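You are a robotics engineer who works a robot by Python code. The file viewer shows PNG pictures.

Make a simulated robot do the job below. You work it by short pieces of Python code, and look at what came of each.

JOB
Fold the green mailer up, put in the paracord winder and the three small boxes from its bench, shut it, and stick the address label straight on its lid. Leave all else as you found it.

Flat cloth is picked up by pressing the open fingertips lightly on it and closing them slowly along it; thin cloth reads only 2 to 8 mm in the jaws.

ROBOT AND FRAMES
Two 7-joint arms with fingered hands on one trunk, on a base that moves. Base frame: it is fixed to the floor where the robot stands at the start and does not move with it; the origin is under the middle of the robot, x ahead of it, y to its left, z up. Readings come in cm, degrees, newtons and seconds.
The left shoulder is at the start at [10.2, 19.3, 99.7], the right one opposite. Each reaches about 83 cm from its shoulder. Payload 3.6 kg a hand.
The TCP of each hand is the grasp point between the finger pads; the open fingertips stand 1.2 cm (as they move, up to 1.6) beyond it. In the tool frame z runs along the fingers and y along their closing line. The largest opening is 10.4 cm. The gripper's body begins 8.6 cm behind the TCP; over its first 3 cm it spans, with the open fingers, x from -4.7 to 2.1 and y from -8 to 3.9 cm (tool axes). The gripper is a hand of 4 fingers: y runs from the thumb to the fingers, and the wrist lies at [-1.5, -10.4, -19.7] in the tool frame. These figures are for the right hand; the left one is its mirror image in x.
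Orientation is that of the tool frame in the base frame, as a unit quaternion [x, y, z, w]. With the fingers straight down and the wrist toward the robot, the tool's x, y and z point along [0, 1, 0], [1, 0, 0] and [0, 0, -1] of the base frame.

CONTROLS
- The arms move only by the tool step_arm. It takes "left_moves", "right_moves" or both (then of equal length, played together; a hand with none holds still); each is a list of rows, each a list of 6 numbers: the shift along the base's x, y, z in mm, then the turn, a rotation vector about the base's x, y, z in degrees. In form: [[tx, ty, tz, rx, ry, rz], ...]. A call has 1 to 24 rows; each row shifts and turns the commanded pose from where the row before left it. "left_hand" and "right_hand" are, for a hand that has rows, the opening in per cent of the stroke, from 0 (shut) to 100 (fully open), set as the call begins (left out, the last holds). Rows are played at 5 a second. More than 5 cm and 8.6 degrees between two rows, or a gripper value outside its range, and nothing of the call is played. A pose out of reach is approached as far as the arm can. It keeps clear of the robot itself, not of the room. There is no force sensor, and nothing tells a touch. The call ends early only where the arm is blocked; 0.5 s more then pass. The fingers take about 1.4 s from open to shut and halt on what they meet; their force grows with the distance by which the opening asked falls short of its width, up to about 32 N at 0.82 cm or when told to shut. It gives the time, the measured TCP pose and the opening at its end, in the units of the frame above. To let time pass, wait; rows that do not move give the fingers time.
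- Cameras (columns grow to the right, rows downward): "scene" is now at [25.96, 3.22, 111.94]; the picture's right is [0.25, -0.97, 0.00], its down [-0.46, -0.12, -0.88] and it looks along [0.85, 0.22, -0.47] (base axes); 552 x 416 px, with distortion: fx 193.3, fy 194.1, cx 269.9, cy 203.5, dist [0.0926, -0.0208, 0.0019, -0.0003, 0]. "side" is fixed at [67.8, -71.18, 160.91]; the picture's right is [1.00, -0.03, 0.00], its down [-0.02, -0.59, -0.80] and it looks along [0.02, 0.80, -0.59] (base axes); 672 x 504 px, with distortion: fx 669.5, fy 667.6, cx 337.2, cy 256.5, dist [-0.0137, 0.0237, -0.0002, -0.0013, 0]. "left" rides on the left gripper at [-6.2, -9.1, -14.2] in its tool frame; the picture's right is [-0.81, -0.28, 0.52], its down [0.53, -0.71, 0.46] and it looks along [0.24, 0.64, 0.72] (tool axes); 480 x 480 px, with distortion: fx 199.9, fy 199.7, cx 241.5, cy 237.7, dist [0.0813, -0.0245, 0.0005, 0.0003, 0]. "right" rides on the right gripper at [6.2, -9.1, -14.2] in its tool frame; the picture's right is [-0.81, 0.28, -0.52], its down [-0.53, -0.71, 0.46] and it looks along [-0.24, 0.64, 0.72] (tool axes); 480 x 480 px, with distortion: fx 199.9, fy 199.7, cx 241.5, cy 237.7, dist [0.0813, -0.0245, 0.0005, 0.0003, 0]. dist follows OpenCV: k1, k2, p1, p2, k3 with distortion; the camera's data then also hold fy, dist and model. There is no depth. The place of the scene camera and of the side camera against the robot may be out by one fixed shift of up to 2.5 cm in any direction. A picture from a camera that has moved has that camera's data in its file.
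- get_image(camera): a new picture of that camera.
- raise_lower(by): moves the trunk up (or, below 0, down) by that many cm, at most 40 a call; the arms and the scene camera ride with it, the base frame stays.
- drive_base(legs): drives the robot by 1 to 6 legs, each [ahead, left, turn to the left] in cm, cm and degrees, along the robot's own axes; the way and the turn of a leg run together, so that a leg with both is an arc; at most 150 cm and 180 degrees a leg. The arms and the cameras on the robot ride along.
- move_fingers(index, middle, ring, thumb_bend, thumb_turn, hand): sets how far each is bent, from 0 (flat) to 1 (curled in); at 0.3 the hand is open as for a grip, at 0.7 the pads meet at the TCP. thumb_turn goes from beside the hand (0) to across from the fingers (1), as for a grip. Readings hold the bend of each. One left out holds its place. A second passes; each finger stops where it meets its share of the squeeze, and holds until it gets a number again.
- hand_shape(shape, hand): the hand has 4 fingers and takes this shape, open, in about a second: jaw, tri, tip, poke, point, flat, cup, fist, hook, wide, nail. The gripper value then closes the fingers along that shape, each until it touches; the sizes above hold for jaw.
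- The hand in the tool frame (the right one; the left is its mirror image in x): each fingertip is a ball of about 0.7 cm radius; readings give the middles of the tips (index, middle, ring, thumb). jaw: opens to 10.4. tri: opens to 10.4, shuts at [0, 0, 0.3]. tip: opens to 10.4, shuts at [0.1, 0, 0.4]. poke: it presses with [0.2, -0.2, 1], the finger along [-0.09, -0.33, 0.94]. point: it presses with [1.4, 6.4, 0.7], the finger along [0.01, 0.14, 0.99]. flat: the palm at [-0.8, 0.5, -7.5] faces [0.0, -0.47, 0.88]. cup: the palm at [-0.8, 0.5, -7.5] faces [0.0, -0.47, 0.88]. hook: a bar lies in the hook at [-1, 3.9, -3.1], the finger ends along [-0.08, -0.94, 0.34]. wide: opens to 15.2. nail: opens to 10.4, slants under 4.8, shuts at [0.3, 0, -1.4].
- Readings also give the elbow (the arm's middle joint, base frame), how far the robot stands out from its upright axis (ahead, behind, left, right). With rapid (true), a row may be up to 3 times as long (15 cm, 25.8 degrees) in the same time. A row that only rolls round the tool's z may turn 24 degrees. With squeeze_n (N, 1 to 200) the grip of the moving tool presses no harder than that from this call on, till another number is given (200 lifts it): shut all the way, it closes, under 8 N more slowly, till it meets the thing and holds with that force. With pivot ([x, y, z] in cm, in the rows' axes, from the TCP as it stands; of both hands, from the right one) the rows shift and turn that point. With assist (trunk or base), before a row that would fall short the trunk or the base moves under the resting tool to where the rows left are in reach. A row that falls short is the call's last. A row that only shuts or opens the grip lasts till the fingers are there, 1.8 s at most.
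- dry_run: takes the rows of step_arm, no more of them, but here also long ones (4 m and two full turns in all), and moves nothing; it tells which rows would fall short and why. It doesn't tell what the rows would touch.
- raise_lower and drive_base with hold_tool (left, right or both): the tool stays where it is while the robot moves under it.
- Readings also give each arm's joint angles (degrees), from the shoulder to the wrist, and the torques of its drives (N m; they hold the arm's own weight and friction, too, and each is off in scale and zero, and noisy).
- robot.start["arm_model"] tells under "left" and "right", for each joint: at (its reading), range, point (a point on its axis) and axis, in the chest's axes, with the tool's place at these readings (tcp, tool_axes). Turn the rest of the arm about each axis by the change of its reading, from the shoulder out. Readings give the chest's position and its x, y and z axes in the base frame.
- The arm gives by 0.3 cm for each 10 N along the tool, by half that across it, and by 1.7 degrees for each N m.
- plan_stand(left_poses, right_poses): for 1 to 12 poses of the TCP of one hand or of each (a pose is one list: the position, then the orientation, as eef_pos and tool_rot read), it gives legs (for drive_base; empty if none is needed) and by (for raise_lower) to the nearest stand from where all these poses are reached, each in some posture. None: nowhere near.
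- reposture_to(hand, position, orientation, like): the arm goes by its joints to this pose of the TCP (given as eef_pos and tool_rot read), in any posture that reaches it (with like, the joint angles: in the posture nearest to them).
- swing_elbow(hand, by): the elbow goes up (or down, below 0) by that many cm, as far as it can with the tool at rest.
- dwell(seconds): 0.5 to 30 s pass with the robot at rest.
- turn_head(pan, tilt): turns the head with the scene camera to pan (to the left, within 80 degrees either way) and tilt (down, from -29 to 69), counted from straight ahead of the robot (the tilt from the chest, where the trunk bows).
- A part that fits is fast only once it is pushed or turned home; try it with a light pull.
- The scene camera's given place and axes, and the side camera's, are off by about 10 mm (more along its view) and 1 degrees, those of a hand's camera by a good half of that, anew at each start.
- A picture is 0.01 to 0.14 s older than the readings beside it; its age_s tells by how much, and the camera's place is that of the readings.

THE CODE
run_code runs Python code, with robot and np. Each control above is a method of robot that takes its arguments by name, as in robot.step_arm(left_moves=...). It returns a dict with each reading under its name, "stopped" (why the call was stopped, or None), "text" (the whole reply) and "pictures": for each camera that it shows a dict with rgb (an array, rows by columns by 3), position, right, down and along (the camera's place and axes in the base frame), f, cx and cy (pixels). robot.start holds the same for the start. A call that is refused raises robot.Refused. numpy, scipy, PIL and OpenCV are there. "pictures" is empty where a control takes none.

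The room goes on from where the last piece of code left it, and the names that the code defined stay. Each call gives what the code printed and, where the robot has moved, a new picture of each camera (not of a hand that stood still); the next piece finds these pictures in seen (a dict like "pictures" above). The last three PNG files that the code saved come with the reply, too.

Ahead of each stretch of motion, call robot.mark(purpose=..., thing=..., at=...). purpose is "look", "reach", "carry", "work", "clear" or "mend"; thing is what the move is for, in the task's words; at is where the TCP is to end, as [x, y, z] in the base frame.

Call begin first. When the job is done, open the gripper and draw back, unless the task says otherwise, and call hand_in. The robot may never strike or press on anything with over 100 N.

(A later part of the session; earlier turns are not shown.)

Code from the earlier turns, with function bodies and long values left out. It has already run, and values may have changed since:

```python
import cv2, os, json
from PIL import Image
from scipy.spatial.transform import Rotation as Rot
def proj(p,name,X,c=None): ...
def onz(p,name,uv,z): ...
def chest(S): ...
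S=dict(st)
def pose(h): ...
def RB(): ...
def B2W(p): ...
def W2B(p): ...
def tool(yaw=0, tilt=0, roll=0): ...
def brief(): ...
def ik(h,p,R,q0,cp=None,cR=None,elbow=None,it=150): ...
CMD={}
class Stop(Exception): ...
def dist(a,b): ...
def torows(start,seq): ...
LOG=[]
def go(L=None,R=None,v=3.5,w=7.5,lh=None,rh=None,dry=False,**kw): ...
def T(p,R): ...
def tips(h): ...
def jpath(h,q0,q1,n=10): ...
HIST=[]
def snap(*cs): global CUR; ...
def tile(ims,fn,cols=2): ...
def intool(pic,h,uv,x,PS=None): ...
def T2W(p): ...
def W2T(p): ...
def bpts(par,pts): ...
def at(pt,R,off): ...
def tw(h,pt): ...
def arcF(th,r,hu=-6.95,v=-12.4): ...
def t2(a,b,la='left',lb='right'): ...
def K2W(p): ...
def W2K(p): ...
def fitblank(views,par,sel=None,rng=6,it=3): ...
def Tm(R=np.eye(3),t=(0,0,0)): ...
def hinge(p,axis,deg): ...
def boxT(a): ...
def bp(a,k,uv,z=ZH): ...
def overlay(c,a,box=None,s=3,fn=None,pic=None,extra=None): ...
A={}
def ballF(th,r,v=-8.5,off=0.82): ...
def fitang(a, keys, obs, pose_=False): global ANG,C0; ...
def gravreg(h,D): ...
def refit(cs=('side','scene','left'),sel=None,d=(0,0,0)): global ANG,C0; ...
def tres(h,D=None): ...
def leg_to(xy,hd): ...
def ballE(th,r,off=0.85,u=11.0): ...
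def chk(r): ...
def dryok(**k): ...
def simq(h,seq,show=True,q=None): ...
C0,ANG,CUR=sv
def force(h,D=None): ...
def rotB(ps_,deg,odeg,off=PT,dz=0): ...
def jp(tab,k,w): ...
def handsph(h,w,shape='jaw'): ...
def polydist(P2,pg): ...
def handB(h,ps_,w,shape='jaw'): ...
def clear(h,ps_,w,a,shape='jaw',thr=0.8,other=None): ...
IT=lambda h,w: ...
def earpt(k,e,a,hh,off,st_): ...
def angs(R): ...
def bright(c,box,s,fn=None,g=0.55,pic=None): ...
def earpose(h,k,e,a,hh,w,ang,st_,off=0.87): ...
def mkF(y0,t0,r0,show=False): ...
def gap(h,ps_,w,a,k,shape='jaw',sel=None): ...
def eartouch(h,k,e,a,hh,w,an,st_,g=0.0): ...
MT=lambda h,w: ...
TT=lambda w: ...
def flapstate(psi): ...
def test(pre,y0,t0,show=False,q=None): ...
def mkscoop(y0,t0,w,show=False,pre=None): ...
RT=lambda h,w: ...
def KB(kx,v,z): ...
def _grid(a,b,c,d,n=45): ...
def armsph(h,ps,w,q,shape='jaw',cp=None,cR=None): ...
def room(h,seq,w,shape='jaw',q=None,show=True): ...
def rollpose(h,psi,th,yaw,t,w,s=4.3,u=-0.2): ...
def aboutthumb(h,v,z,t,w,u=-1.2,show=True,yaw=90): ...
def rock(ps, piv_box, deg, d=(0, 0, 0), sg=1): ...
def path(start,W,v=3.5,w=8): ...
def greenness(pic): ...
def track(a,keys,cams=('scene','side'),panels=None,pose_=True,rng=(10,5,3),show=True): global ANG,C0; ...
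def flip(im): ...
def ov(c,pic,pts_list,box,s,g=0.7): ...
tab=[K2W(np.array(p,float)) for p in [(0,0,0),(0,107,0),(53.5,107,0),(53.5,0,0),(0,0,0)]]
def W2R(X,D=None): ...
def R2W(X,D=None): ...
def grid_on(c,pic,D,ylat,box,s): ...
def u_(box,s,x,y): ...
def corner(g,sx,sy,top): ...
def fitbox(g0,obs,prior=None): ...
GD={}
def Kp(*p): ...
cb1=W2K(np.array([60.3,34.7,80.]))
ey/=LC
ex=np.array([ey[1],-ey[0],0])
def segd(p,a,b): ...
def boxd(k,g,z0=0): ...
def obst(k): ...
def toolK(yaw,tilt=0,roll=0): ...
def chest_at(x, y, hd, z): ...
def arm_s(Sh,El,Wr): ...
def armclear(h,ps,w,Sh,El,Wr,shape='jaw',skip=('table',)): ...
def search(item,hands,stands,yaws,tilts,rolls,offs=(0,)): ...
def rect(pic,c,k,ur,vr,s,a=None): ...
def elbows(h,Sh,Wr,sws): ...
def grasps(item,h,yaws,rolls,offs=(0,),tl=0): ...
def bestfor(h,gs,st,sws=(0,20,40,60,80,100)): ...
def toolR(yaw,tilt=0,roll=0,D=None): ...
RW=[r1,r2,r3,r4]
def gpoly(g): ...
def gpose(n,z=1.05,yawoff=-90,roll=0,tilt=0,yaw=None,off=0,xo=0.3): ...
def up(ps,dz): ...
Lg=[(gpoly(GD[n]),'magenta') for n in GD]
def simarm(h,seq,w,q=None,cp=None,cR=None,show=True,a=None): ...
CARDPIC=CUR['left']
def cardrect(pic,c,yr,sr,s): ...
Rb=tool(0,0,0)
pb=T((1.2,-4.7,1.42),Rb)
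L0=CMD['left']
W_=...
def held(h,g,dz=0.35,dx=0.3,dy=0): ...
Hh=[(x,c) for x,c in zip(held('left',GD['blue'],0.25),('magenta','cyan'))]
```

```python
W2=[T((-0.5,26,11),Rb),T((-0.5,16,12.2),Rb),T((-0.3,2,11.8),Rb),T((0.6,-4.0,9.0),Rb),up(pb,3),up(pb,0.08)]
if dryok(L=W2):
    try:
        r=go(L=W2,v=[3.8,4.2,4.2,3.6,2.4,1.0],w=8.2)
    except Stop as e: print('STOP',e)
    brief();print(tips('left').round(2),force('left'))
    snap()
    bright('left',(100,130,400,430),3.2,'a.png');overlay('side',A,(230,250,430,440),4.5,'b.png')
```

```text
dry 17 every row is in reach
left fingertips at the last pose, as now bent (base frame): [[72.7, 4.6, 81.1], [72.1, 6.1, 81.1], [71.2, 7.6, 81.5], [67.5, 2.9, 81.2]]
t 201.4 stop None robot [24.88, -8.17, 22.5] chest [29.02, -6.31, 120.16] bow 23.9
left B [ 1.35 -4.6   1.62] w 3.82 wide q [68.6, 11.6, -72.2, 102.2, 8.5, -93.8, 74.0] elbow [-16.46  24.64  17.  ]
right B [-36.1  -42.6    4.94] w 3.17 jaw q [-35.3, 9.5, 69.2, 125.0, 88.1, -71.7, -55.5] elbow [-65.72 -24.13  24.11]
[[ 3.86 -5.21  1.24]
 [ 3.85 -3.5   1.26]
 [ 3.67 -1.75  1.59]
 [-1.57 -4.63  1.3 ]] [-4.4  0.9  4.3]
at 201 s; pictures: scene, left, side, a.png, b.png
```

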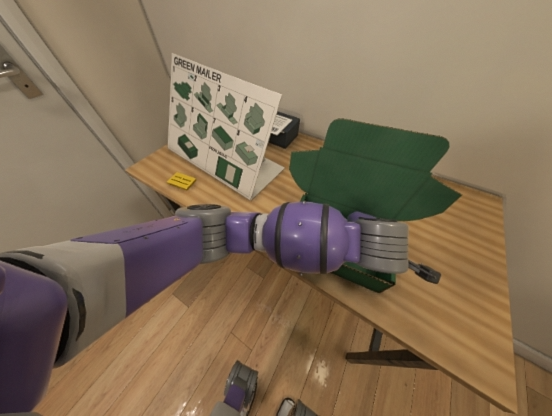

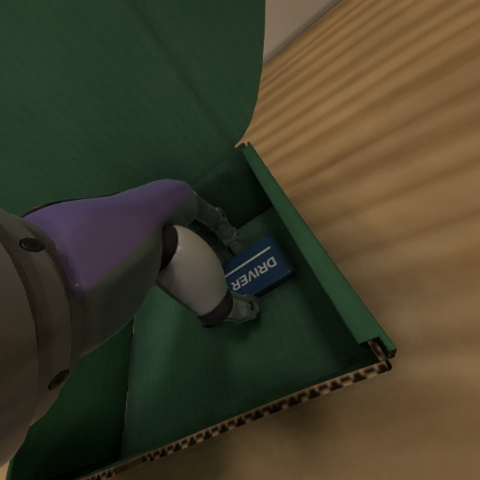

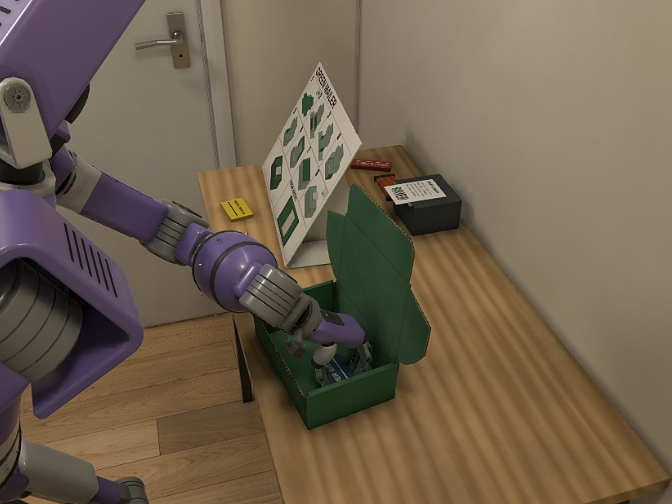

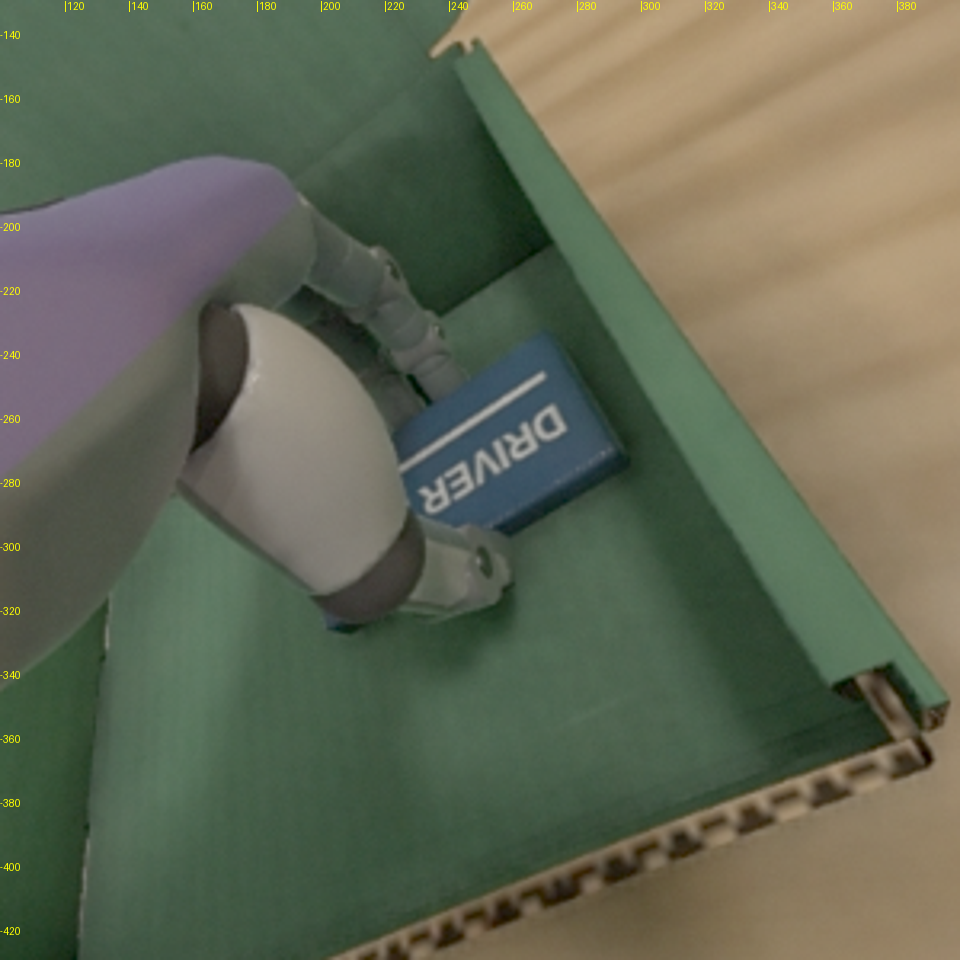

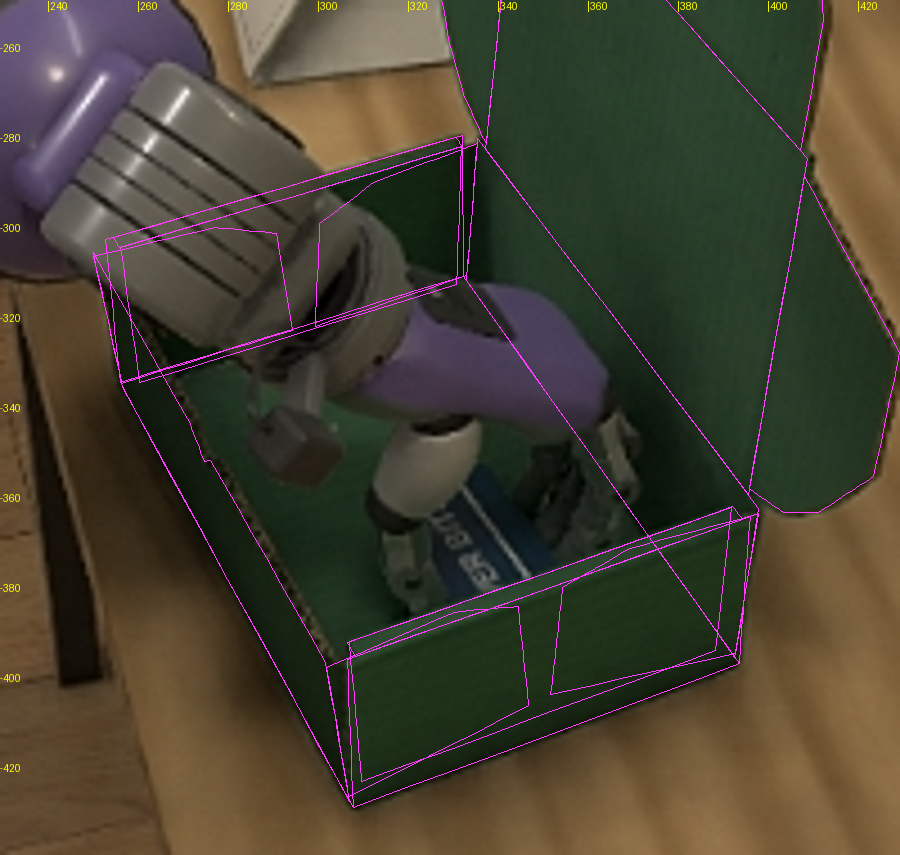

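```python
gy=gpose('yellow',z=0.95,xo=0.0)
L0=CMD['left']
W1=[up(L0,3),T((0.4,-3.5,9.0),Rb)]
W2=[T((-0.5,3,11),Rb),T((-0.5,16,11),Rb),T((0.5,40,7.5),Rb),up(gy,3.0),gy]
simarm('left',W1+W2,7.2)
if dryok(L=W1+W2):
  try:
    robot.mark(purpose='clear',thing='blue small box',at=list(map(float,W1[-1][0].round(1))))
    r=go(L=[L0],lh=38,squeeze_n=200)
    r=go(L=W1,v=[1.6,3.2],w=8.2)
    robot.mark(purpose='reach',thing='yellow small box',at=list(map(float,gy[0].round(1))))
    r=go(L=W2,v=[3.6,4.5,4.9,4.2,1.1],w=8.2,lh=49)
  except Stop as e: print('STOP',e)
  brief();print(W2K(B2W(tips('left'))).round(2),force('left'))
  snap()
  ov('left',CUR['left'],Lg,(120,160,400,440),3.5).save('b.png');ov('side',CUR['side'],Lg,(190,160,290,260),9).save('a.png')
```

```text
0 [13.6 30.5  4.5] [ 71  11 -70 105  11 -98  73] e0.0 el [-7. 57. 18.]  | idx/B:0.9 mid/B:0.9 ring/B:0.9 idxtip/B:0.9 midtip/B:0.9 ringtip/B:1.0 mid/lid:1.0 idx/lid:1.0 ring/lid:1.0
1 [12.6 31.5  9. ] [  73   12  -67  112   14 -106   72] e0.0 el [-7. 57. 19.]  | 
2 [10.7 37.8 11. ] [  72   23  -62  124   19 -107   70] e0.0 el [-9. 63. 20.]  | 
3 [ 8.7 50.6 11. ] [ 65  49 -52 134  29 -94  65] e0.0 el [-17.  74.  23.]  | 
4 [ 6.  74.5  7.5] [ 14  62   9 116  49 -63  23] e0.0 el [-33.  78.  25.] card/idxtip:4.9 | 
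5 [ 6.1 86.7  4. ] [ 18  61  10  90  64 -54  -4] e0.0 el [-32.  78.  25.] card/idxtip:4.0 foot/idxtip:4.2 strut/idxtip:4.3 | 
6 [ 6.1 86.7  1. ] [ 20  59   7  86  63 -51  -6] e0.0 el [-32.  77.  23.] card/idxtip:2.7 foot/idxtip:2.9 strut/idxtip:3.0 | 
dry 21 every row is in reach
left fingertips at the last pose, as now bent (base frame): [[51.1, 57.0, 80.6], [50.4, 58.6, 80.6], [49.6, 60.1, 80.9], [45.8, 55.3, 80.7]]
t 208.0 stop None robot [24.87, -8.17, 22.5] chest [28.98, -6.35, 120.22] bow 23.9
left B [ 2.81 52.22  1.22] w 7.56 wide q [44.2, 82.1, -44.9, 85.9, 78.8, -26.1, 7.3] elbow [-33.61  51.86  34.33]
right B [-36.12 -42.63   4.94] w 3.17 jaw q [-35.3, 9.4, 69.1, 125.0, 88.0, -71.7, -55.5] elbow [-65.4  -24.23  23.7 ]
[[10.91 87.13  0.87]
 [10.66 88.75  0.91]
 [10.36 90.39  1.21]
 [ 2.04 86.16  0.95]] [-2.9 -0.4  0.8]
at 208 s; pictures: scene, left, side, b.png, a.png
```

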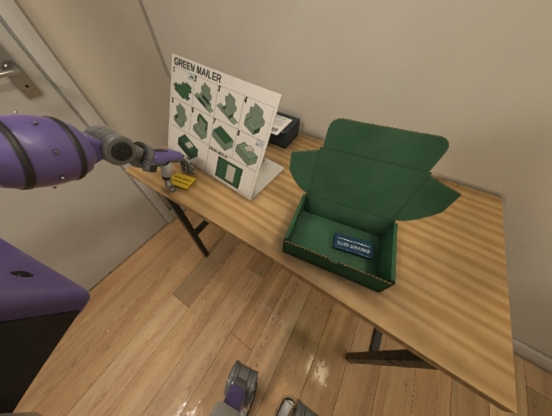

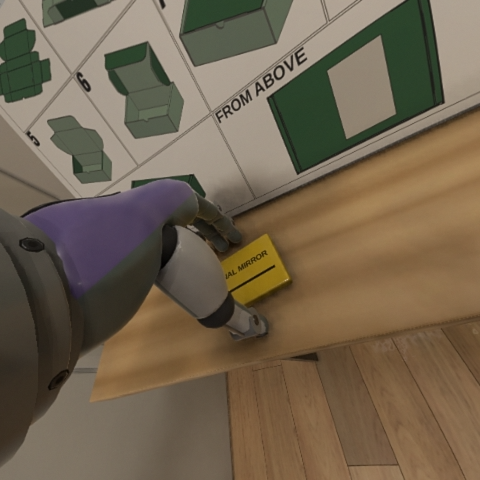

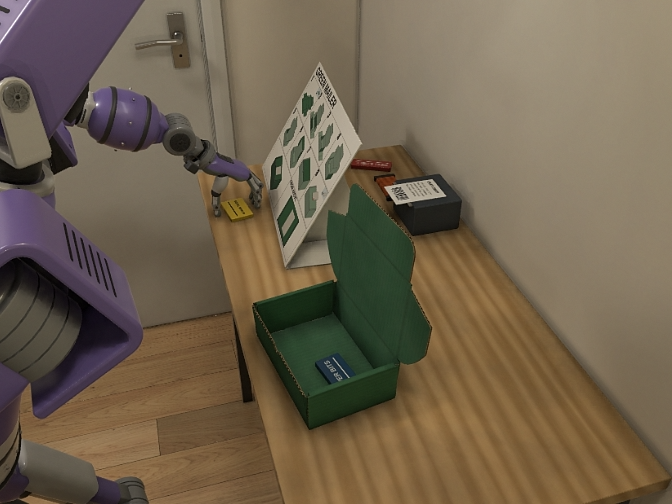

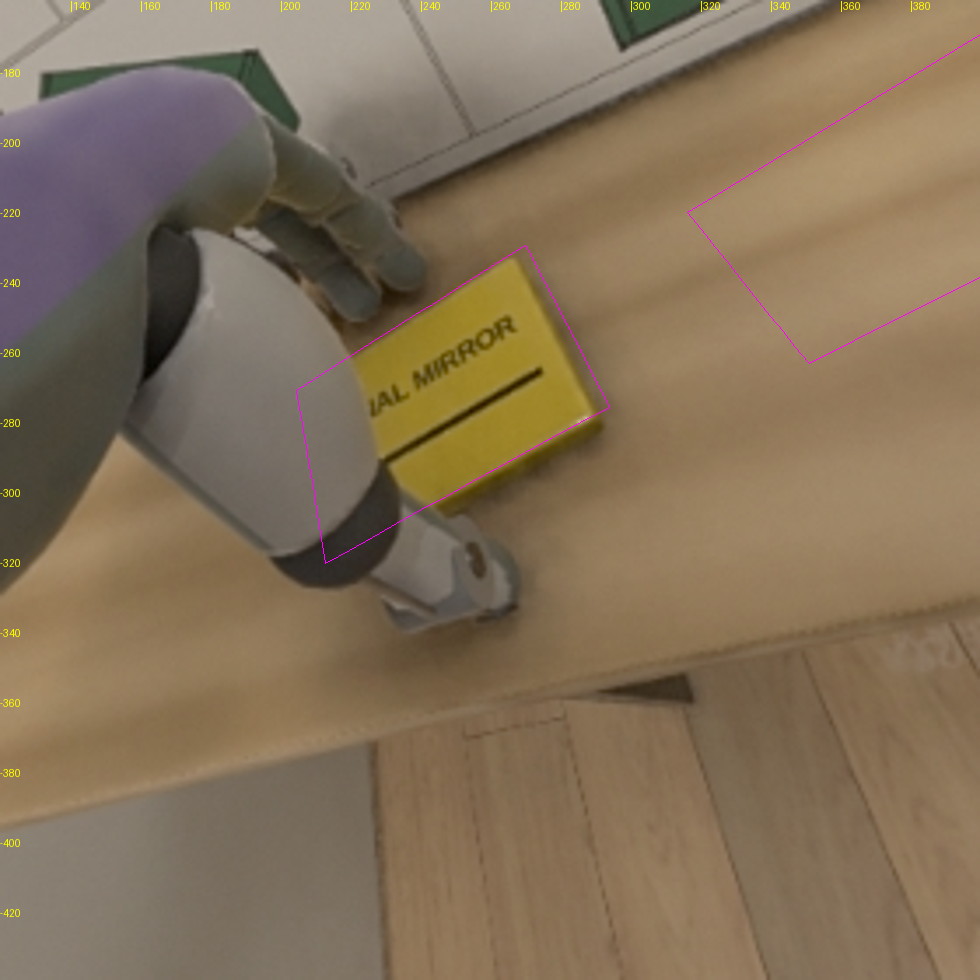

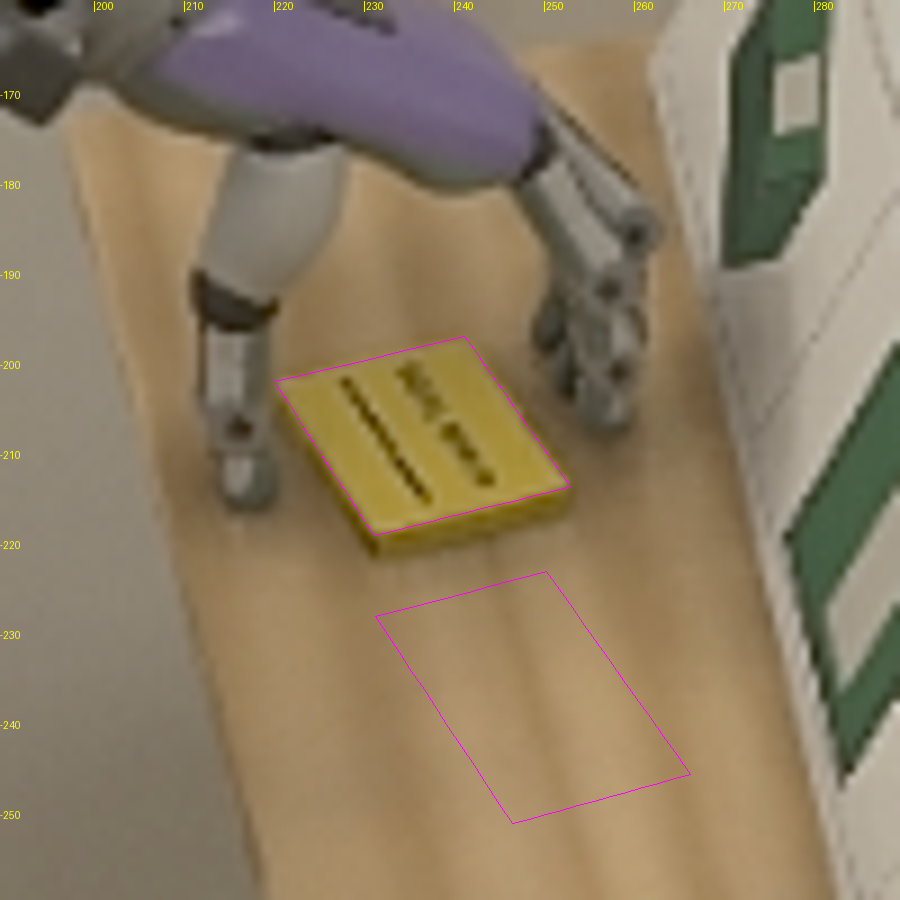

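```python
L0=CMD['left']
try:
    r=go(L=[L0],lh=0,squeeze_n=10);print(S['left_width'],S['t'])
    r=go(L=[L0],lh=0);print(S['left_width'],S['t'],S['left_fingertips'])
    py=T((1.2,4.7,1.5),Rb)
    robot.mark(purpose='carry',thing='yellow small box',at=list(map(float,py[0].round(1))))
    r=go(L=[up(L0,1.6),(L0[0]+RB()@np.array([-0.5,-2.5,4.2]),L0[1])],v=[0.8,2.0],w=8.2)
except Stop as e: print('STOP',e)
brief();print(S['left_fingertips'])
snap()
Hh=[(x,c) for x,c in zip(held('left',GD['yellow'],0.5,0.1),('magenta','cyan'))]
tile([ov('side',CUR['side'],Hh,(200,165,265,230),11),ov('left',CUR['left'],Hh,(190,215,310,335),6)],'a.png',2)
```

```text
6.5 208.7
5.07 209.4 [[-0.56, 3.06, 0.4], [1.1, 2.85, 0.41], [2.78, 2.61, 0.04], [-0.04, -3.62, 0.27]]
t 210.7 stop None robot [24.88, -8.17, 22.5] chest [29.0, -6.31, 120.21] bow 23.9
left B [ 2.29 49.5   5.35] w 4.45 wide q [44.5, 88.2, -43.6, 96.3, 72.2, -29.3, 19.7] elbow [-34.62  52.79  37.18]
right B [-36.1  -42.6    4.95] w 3.17 jaw q [-35.3, 9.4, 69.1, 125.0, 88.0, -71.7, -55.5] elbow [-65.4  -24.23  23.7 ]
[[-0.61, 2.67, 0.41], [1.03, 2.76, 0.43], [2.79, 2.51, 0.05], [0.0, -3.5, 0.21]]
at 211 s; pictures: scene, left, side, a.png
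```

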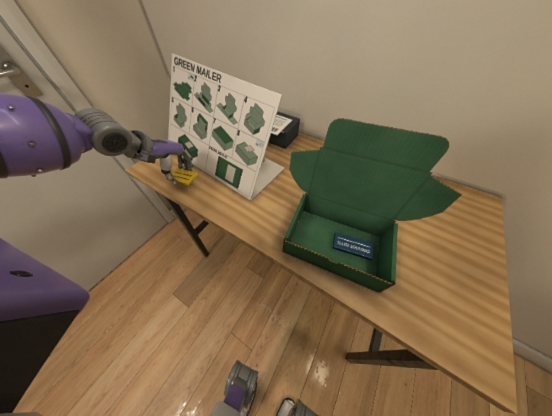

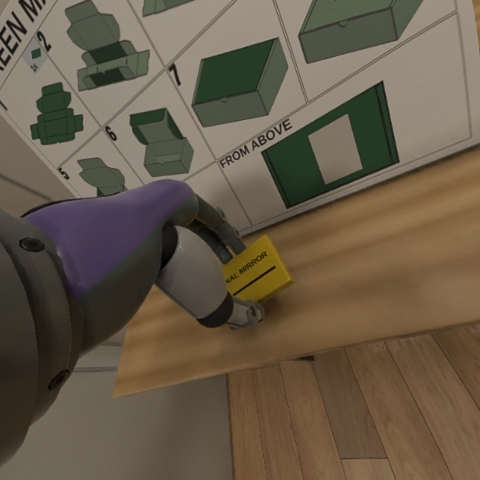

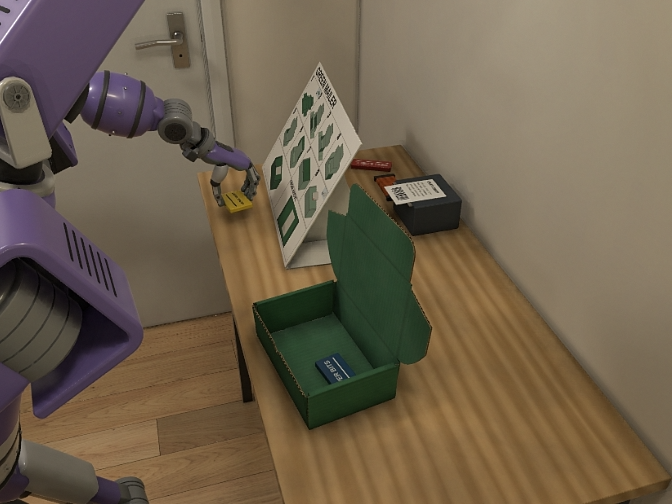

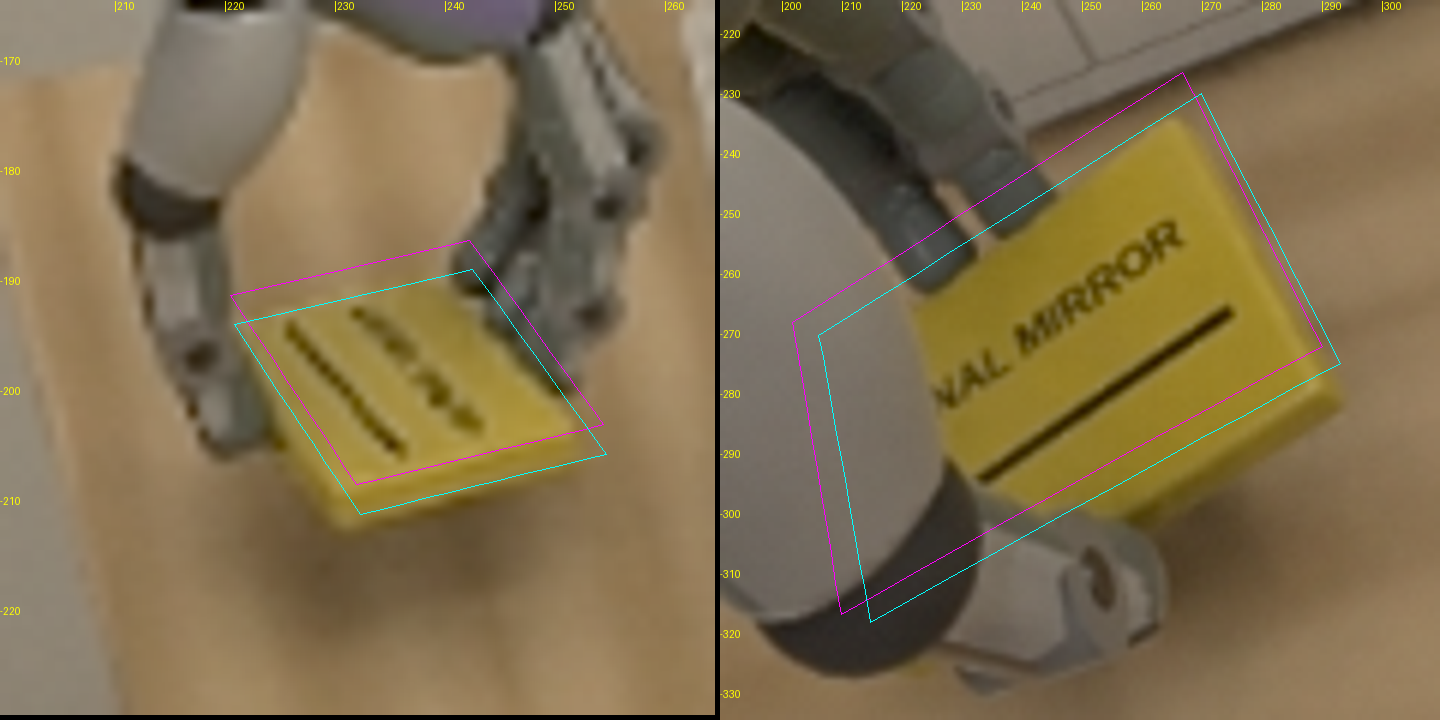

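```python
print([W2B(onz(CUR['scene'],'scene',np.array(uv,float),81.1)[0]).round(1) for uv in [(335,234.5),(373,241),(370,258.5),(332,251.5)]])
py=T((1.4,5.0,1.6),Rb)
W2=[T((1.2,44,8),Rb),T((-0.3,27,11.3),Rb),T((-0.5,16,11.8),Rb),T((0,8,11.3),Rb),T((0.8,5,8.5),Rb),up(py,2.6),py]
simarm('left',W2,4.5)
if dryok(L=W2):
    try:
        r=go(L=W2,v=[2.3,3.6,3.8,3.0,2.3,2.2,0.9],w=8.2)
    except Stop as e: print('STOP',e)
    brief();print(tips('left').round(2),force('left'))
    snap()
    bright('left',(100,130,400,430),3.2,'a.png');overlay('side',A,(230,250,430,440),4.5,'b.png')
```

```text
[array([2.4, 0.2, 1.1]), array([ 4.5, -9.1,  1.1]), array([-0.7, -8.9,  1.1]), array([-2.8, -0.1,  1.1])]
0 [ 6.1 78.6  8. ] [ 46  91 -43 110  60 -35  37] e0.0 el [-31.  82.  39.]  | 
1 [ 7.2 61.5 11.3] [ 57  72 -43 133  40 -72  59] e0.0 el [-25.  80.  31.]  | 
2 [ 8.7 50.6 11.8] [ 66  49 -52 134  30 -95  65] e0.0 el [-17.  74.  24.]  | 
3 [10.5 42.8 11.3] [  71   33  -59  128   23 -103   69] e0.0 el [-11.  68.  21.]  | 
4 [11.7 40.   8.5] [  70   28  -63  122   19 -100   70] e0.0 el [-10.  65.  20.]  | 
5 [12.3 40.1  4.2] [ 67  28 -66 117  15 -93  70] e0.0 el [-11.  65.  19.]  | 
6 [12.3 40.1  1.6] [ 65  28 -68 114  12 -89  71] e0.0 el [-12.  65.  18.]  | idxtip/base:0.2 midtip/base:0.2 thtip/base:0.4 idxtip/table:0.5 midtip/table:0.5 ringtip/base:0.6 thtip/table:0.7 ringtip/table:0.9 mid/B:1.2 idx/B:1.2
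dry 19 every row is in reach
left fingertips at the last pose, as now bent (base frame): [[69.2, 13.6, 81.2], [68.6, 15.2, 81.2], [67.7, 16.7, 81.6], [63.3, 11.7, 81.3]]
t 215.3 stop None robot [24.88, -8.17, 22.5] chest [28.99, -6.35, 120.17] bow 23.9
left B [1.63 5.04 1.9 ] w 4.35 wide q [64.1, 27.9, -65.9, 114.5, 11.3, -89.9, 69.4] elbow [-19.26  33.36  17.42]
right B [-36.14 -42.62   4.93] w 3.17 jaw q [-35.3, 9.4, 69.2, 125.0, 88.1, -71.7, -55.5] elbow [-65.4  -24.23  23.7 ]
[[ 4.3   4.43  1.51]
 [ 4.4   6.07  1.49]
 [ 3.98  7.89  2.03]
 [-1.89  5.14  1.54]] [-3.   0.9  0. ]
at 215 s; pictures: scene, left, side, a.png, b.png
```

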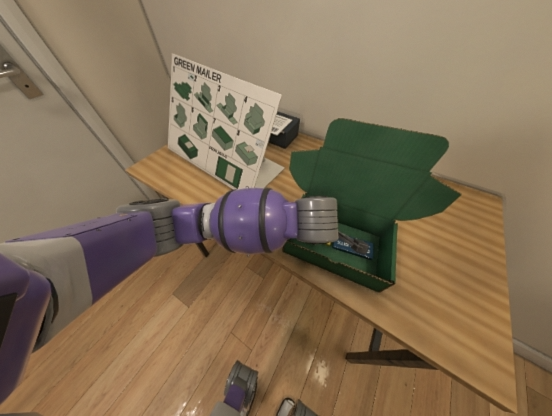

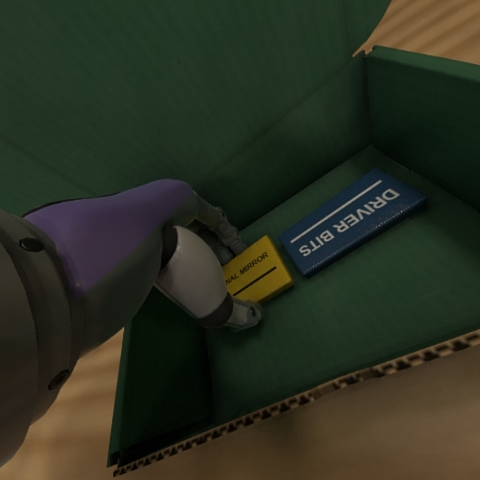

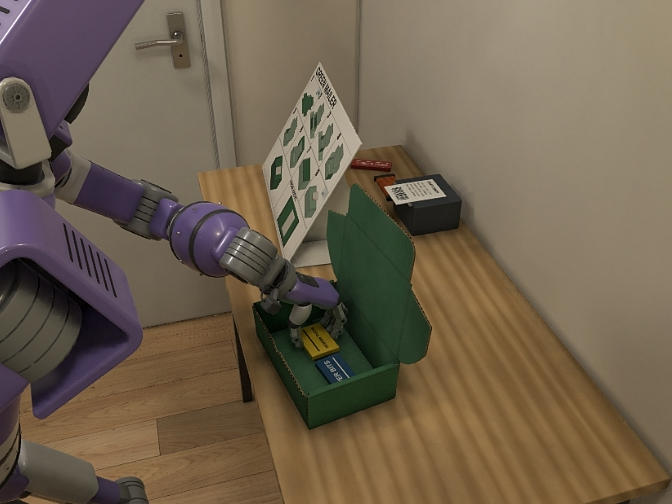

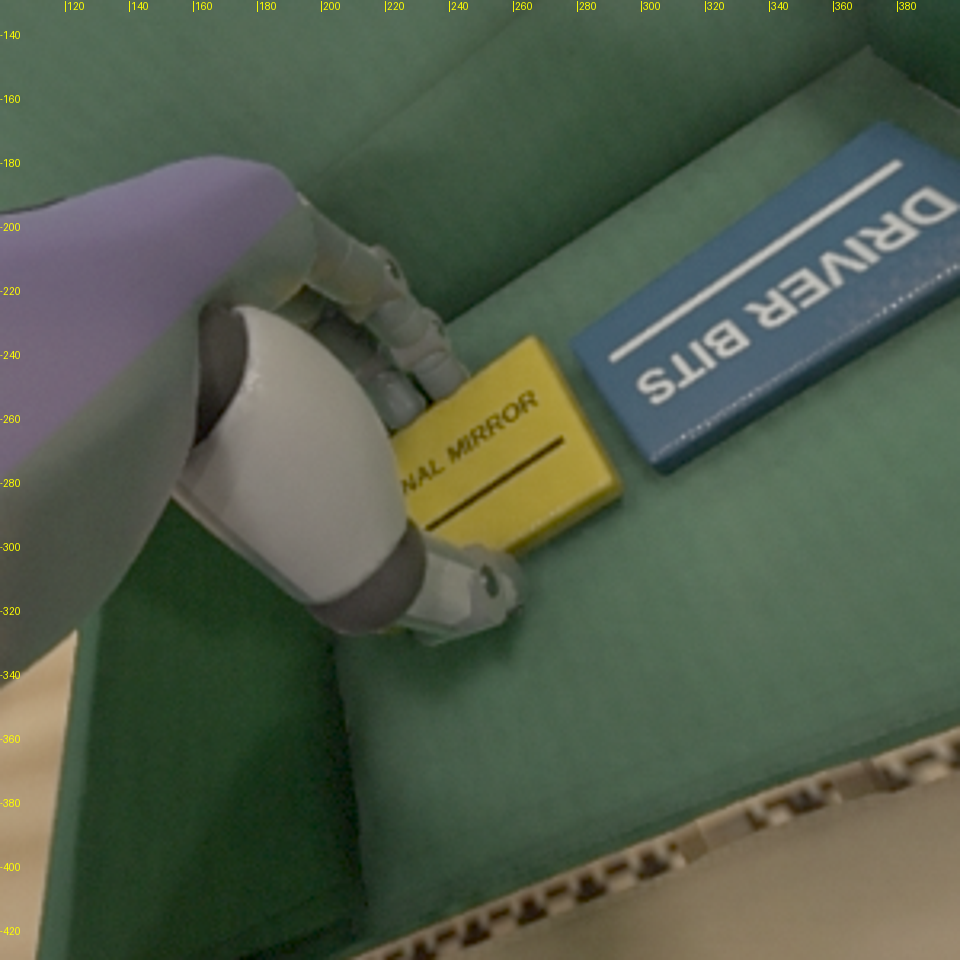

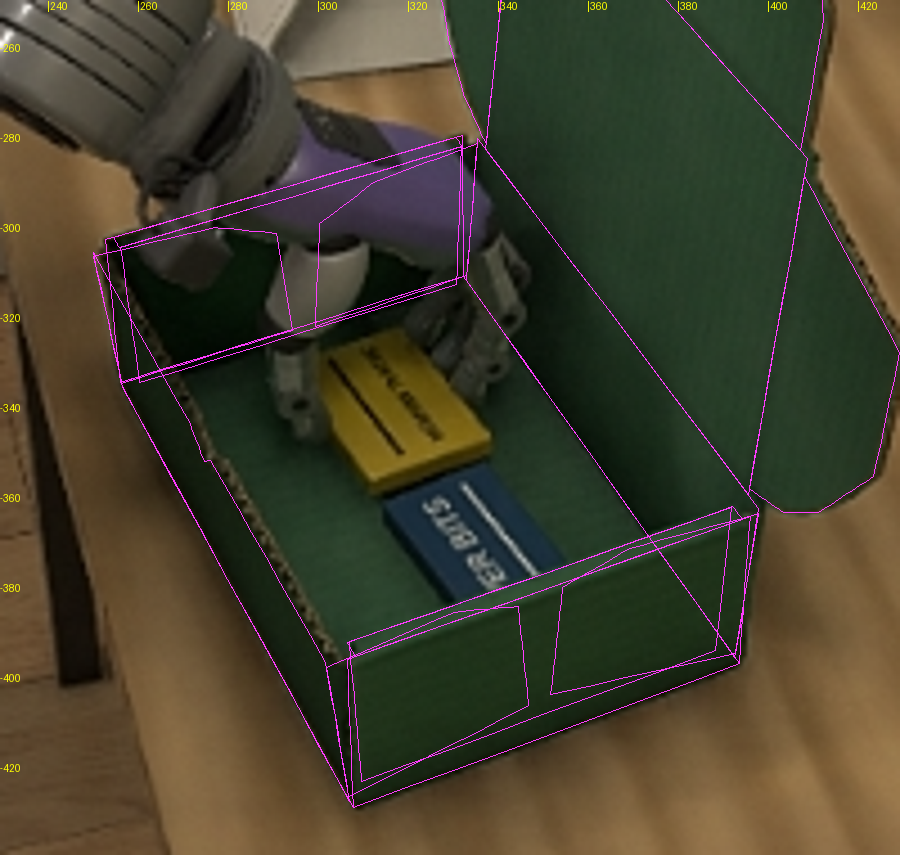

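```python
pic=[c['scene'] for D,c in HIST if abs(D['t']-185.1)<0.2][0]
bright('scene',(300,215,480,295),8,'a.png',0.7,pic)
picr=[c['right'] for D,c in HIST if abs(D['t']-185.1)<0.2][0]
Lw=[([Kp(x,-30,-79.9),Kp(x,40,-79.9)],col) for x,col in ((53.5,'cyan'),(57,'red'))]
tile([ov('scene',pic,Lw,(300,215,480,295),7),ov('right',picr,Lw+[(tab,'yellow')],(100,20,320,300),3)],'a.png',1)
```

```text
at 215 s; pictures: a.png
```

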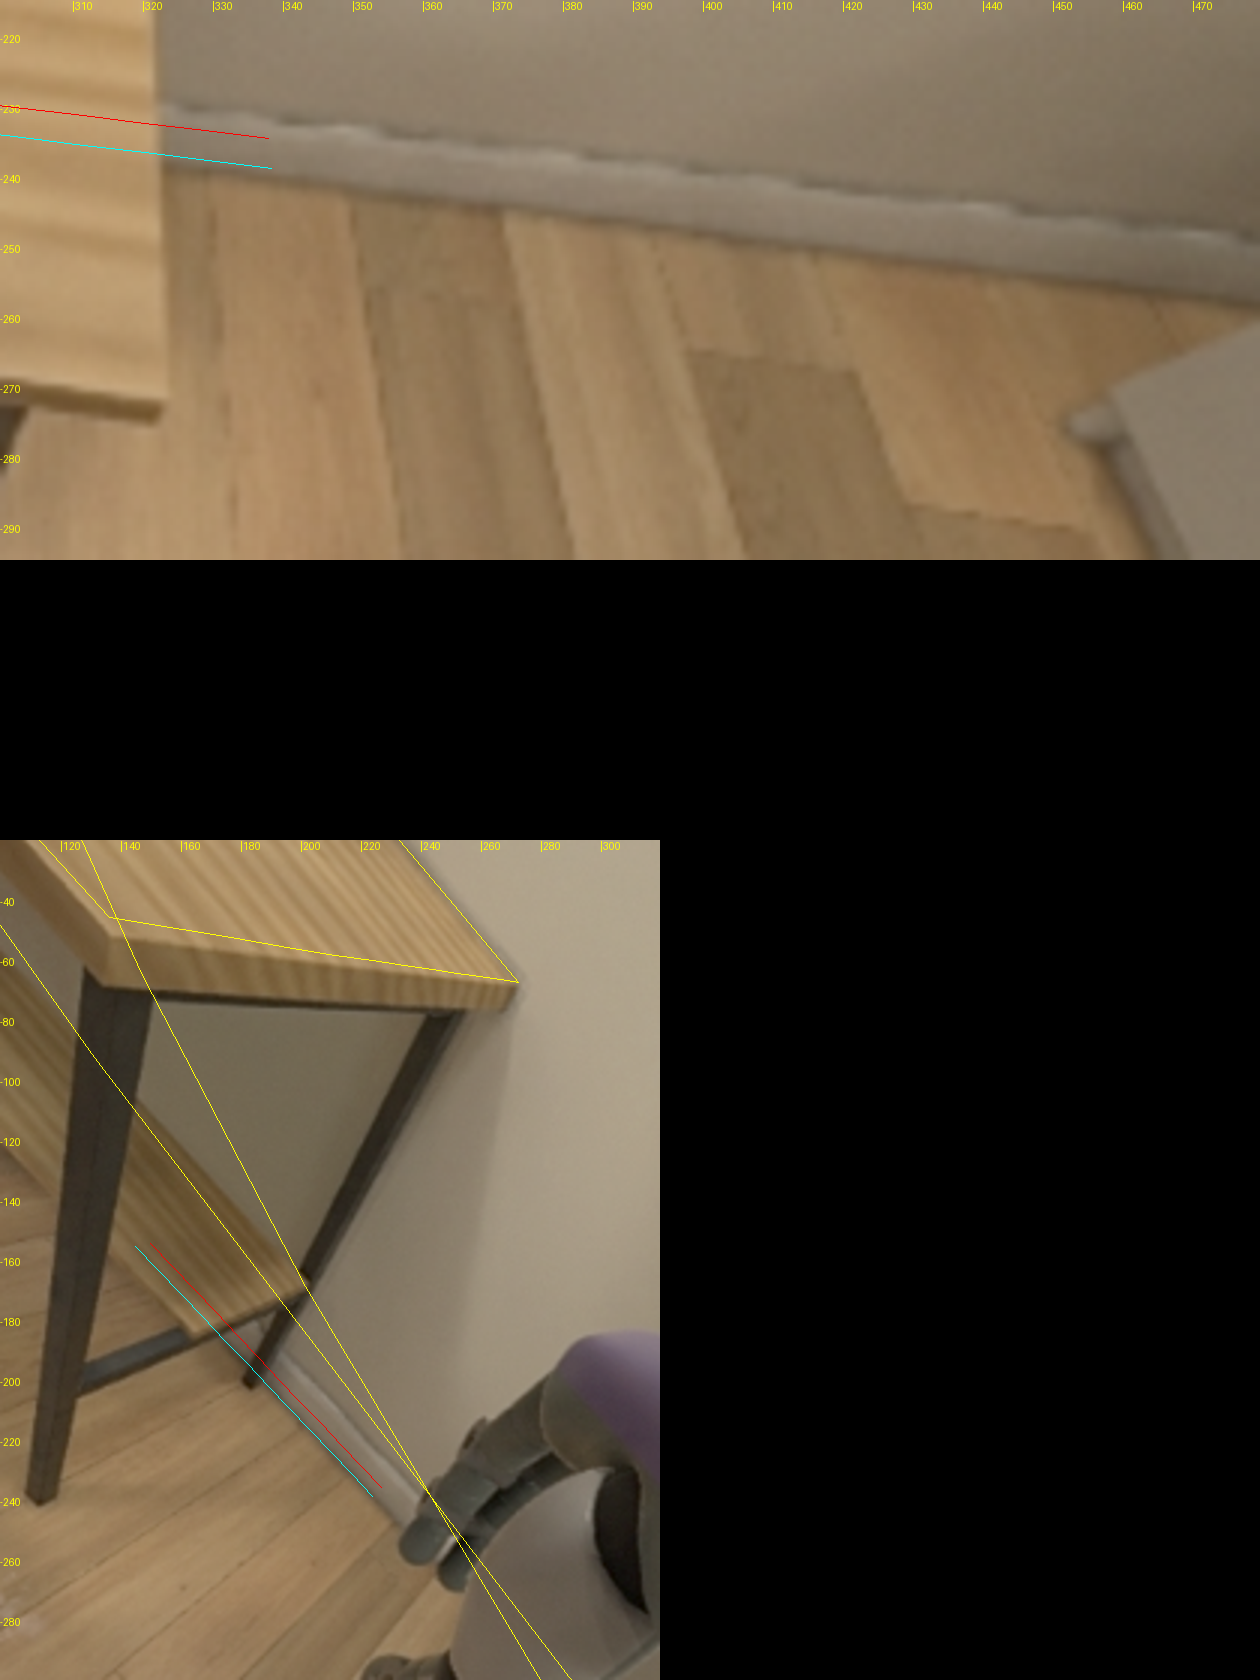

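```python
def arm_s(Sh,El,Wr):
    ts=np.array([0.17,0.28,0.39,0.5,0.62,0.8,1]);c=[Wr*(1-t)+El*t for t in ts];r=[4.6,5.6,6.0,5.6,4.2,4.2,6]
    tu=np.linspace(0.2,1,5);c+=[El*(1-t)+Sh*t for t in tu];r+=[5,5.5,7.5,9,9]
    return ['fore']*7+['upper']*5,np.array(c),np.array(r)
def Dpose(D,h): return (np.array(D[h+'_eef_pos']),Rot.from_quat(D[h+'_tool_rot']).as_matrix())
for D in LOG[-14:]: print(D['t'],D['left_joint angles'],D['right_joint angles'])
def dense(h,q,start,W,cp=None,cR=None,v=2,w=5):
    for ps in path(start,W,v,w): q,e,El,Wr=ik(h,ps[0],ps[1],q,cp,cR)
    return q,e,El
D=[D for D in LOG if abs(D['t']-201.4)<0.1][0]
print(dense('left',np.array(D['left_joint angles']),Dpose(D,'left'),[T((0.4,-3.5,9.0),Rb),T((-0.5,3,11),Rb),T((-0.5,16,11),Rb),T((0.5,40,7.5),Rb),up(gy,3.0),gy])[0].round())
D=[D for D in LOG if abs(D['t']-181.0)<0.1][0];cp,cR=chest(D)
print(dense('right',np.array(D['right_joint angles']),Dpose(D,'right'),RW,cp,cR)[0].round())
```

```text
185.1 [74.4, 50.4, -44.8, 66.2, 99.9, -91.9, -93.6] [-35.3, 9.4, 69.0, 124.8, 87.9, -71.6, -55.6]
186.7 [74.4, 50.4, -44.8, 66.3, 99.9, -91.9, -93.5] [-35.3, 9.4, 69.0, 124.9, 87.9, -71.7, -55.6]
188.2 [68.6, 67.5, -39.3, 89.6, 104.5, -74.1, -57.8] [-35.3, 9.4, 69.2, 125.0, 88.1, -71.7, -55.5]
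195.0 [41.7, 80.0, -44.2, 109.8, 39.8, -38.7, 50.4] [-35.3, 9.5, 69.2, 125.0, 88.1, -71.7, -55.5]
196.1 [41.8, 79.9, -44.2, 109.8, 39.9, -38.7, 50.4] [-35.3, 9.4, 69.2, 125.0, 88.1, -71.7, -55.5]
197.5 [44.3, 84.1, -41.1, 120.4, 42.6, -47.4, 54.1] [-35.3, 9.5, 69.2, 125.0, 88.1, -71.7, -55.5]
201.4 [68.6, 11.6, -72.2, 102.2, 8.5, -93.8, 74.0] [-35.3, 9.5, 69.2, 125.0, 88.1, -71.7, -55.5]
202.9 [68.5, 11.6, -72.2, 102.2, 8.5, -93.7, 74.0] [-35.3, 9.5, 69.2, 125.0, 88.1, -71.7, -55.5]
204.2 [73.2, 12.3, -67.3, 112.2, 14.3, -105.3, 72.0] [-35.3, 9.5, 69.2, 125.0, 88.1, -71.7, -55.4]
208.0 [44.2, 82.1, -44.9, 85.9, 78.8, -26.1, 7.3] [-35.3, 9.4, 69.1, 125.0, 88.0, -71.7, -55.5]
208.7 [44.3, 82.2, -44.9, 85.9, 78.7, -26.2, 7.5] [-35.3, 9.4, 69.1, 125.0, 88.0, -71.7, -55.5]
209.4 [44.3, 82.2, -44.8, 85.9, 78.9, -26.2, 7.4] [-35.3, 9.4, 69.1, 125.0, 88.0, -71.7, -55.5]
210.7 [44.5, 88.2, -43.6, 96.3, 72.2, -29.3, 19.7] [-35.3, 9.4, 69.1, 125.0, 88.0, -71.7, -55.5]
215.3 [64.1, 27.9, -65.9, 114.5, 11.3, -89.9, 69.4] [-35.3, 9.4, 69.2, 125.0, 88.1, -71.7, -55.5]
[ 47.  83. -49.  86.  79. -25.   8.]
[-31.   9.  71. 125.  86. -77. -55.]
at 215 s; pictures: none, as the robot has not moved
```

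```python
_hs=handsph
def handsph(h,w,shape='jaw'):
    n,c,r=_hs(h,w,shape);r=r.copy();r[n.index('wrist')]=4.9;return n,c,r
np.seterr(all='ignore')
def tab_(item,yaws,rolls,offs,st,sws=(0,20,40,60,80,100)):
    cp,cR=chest_at(*st);Sh=cp+cR@[2,19.26,0]
    for d0,yaw,sk,ro,of,p,R,Wr in grasps(item,'left',yaws,rolls,offs):
        L=np.linalg.norm(Wr-Sh)
        if L>58: continue
        ds=[]
        for El in elbows('left',Sh,Wr,sws):
            n2,c2,r2=arm_s(Sh,El,Wr);o=obst(W2K(c2));ds.append(min((d-r2).min() for d in o.values()))
        if max(ds)>2.5: print('  ',item,'yaw',yaw,'skew',sk,'roll',ro,'off',of,'hand %.1f'%d0,'L %.0f'%L,'wr',W2K(Wr).round(),np.round(ds,1))
for st in [(-11.5,74,-25,120.2),(-11.5,80,-25,120.2)]:
    print(st)
    tab_('red',(-117,-102),(0,10,20),(0,),st)
    tab_('winder',(-150,-140,-130,-50,-40,40,50),(-10,0,10,20,30),(0,1.0),st)
```

```text
(-11.5, 74, -25, 120.2)
   red yaw -117 skew 0 roll 10 off 0 hand 4.4 L 50 wr [ 45. 108.  21.] [3.4 3.2 2.9 2.7 2.5 2.2]
   red yaw -117 skew 0 roll 20 off 0 hand 4.5 L 48 wr [ 42. 109.  20.] [2.2 2.5 2.8 3.  3.1 2.7]
   red yaw -102 skew 15 roll 0 off 0 hand 3.8 L 50 wr [ 45. 107.  21.] [3.7 3.4 3.1 2.7 2.5 2. ]
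   red yaw -102 skew 15 roll 20 off 0 hand 5.1 L 46 wr [ 39. 109.  20.] [1.  1.7 2.3 2.8 2.9 2.5]
   winder yaw -150 skew 31 roll 30 off 0 hand 1.8 L 50 wr [47. 99. 19.] [ 4.6  3.9  2.1  0.4 -0.7 -1.1]
   winder yaw -150 skew 31 roll 30 off 1.0 hand 1.8 L 51 wr [ 47. 100.  19.] [ 4.6  3.7  2.   0.4 -0.5 -0.7]
   winder yaw -140 skew 41 roll 20 off 0 hand 1.8 L 50 wr [47. 97. 20.] [ 4.7  4.6  2.9  0.7 -1.  -1.8]
   winder yaw -140 skew 41 roll 20 off 1.0 hand 2.0 L 50 wr [47. 98. 20.] [ 4.7  4.5  2.7  0.6 -0.9 -1.4]
   winder yaw -140 skew 41 roll 30 off 0 hand 2.0 L 49 wr [45. 99. 19.] [ 3.7  2.7  0.9 -0.8 -1.7 -1.7]
   winder yaw -140 skew 41 roll 30 off 1.0 hand 3.0 L 49 wr [ 45. 100.  19.] [ 3.6  2.6  0.9 -0.6 -1.3 -1.4]
   winder yaw -130 skew 51 roll 20 off 1.0 hand 2.1 L 48 wr [45. 98. 20.] [ 4.2  3.3  1.7 -0.4 -1.9 -2.1]
   winder yaw 40 skew 41 roll 30 off 1.0 hand 1.7 L 46 wr [40. 74. 19.] [ 2.4  2.7  2.5  1.6 -0.9 -4.8]
   winder yaw 50 skew 51 roll 20 off 0 hand 2.2 L 45 wr [40. 74. 20.] [ 2.7  3.   2.6  1.7 -0.2 -4.3]
   winder yaw 50 skew 51 roll 20 off 1.0 hand 3.2 L 44 wr [40. 75. 20.] [ 2.8  3.   2.5  1.6 -0.2 -3.9]
   winder yaw 50 skew 51 roll 30 off 1.0 hand 1.7 L 48 wr [42. 73. 19.] [ 3.7  4.1  3.9  2.8 -1.  -5.2]
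(-11.5, 80, -25, 120.2)
   red yaw -117 skew 0 roll 10 off 0 hand 4.4 L 48 wr [ 45. 108.  21.] [4.2 4.4 4.5 4.5 4.4 4.2]
   red yaw -117 skew 0 roll 20 off 0 hand 4.5 L 46 wr [ 42. 109.  20.] [3.2 3.9 4.5 4.9 5.2 4.8]
   red yaw -102 skew 15 roll 0 off 0 hand 3.8 L 49 wr [ 45. 107.  21.] [4.5 4.6 4.6 4.5 4.4 4.2]
   red yaw -102 skew 15 roll 10 off 0 hand 5.7 L 46 wr [ 42. 108.  21.] [3.2 3.7 4.  4.3 4.5 4.1]
   red yaw -102 skew 15 roll 20 off 0 hand 5.1 L 43 wr [ 39. 109.  20.] [2.1 2.9 3.6 4.2 4.4 4.1]
   winder yaw -150 skew 31 roll 30 off 0 hand 1.8 L 50 wr [47. 99. 19.] [4.5 4.4 3.  1.8 1.1 1. ]
   winder yaw -150 skew 31 roll 30 off 1.0 hand 1.8 L 50 wr [ 47. 100.  19.] [4.5 4.3 3.  2.  1.4 1.2]
   winder yaw -140 skew 41 roll 20 off 0 hand 1.8 L 49 wr [47. 97. 20.] [4.7 4.8 3.6 1.9 0.7 0.3]
   winder yaw -140 skew 41 roll 20 off 1.0 hand 2.0 L 49 wr [47. 98. 20.] [4.7 4.8 3.5 1.9 0.8 0.5]
   winder yaw -140 skew 41 roll 30 off 0 hand 2.0 L 48 wr [45. 99. 19.] [4.  3.2 2.1 1.  0.5 0.4]
   winder yaw -140 skew 41 roll 30 off 1.0 hand 3.0 L 48 wr [ 45. 100.  19.] [3.9 3.1 2.2 1.3 0.9 0.8]
   winder yaw -130 skew 51 roll 20 off 1.0 hand 2.1 L 47 wr [45. 98. 20.] [ 4.4  3.7  2.6  1.2  0.2 -0.1]
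   winder yaw -130 skew 51 roll 30 off 1.0 hand 2.3 L 46 wr [ 43. 100.  19.] [2.5 1.7 0.8 0.3 0.3 0.2]
   winder yaw 50 skew 51 roll 20 off 0 hand 2.2 L 47 wr [40. 74. 20.] [ 2.   2.5  2.5  2.  -0.1 -5.7]
   winder yaw 50 skew 51 roll 20 off 1.0 hand 3.2 L 47 wr [40. 75. 20.] [ 2.1  2.6  2.5  1.9 -0.1 -5.5]
   winder yaw 50 skew 51 roll 30 off 1.0 hand 1.7 L 50 wr [42. 73. 19.] [ 3.   3.6  3.6  2.9 -0.9 -6.3]
at 215 s; pictures: none, as the robot has not moved
```

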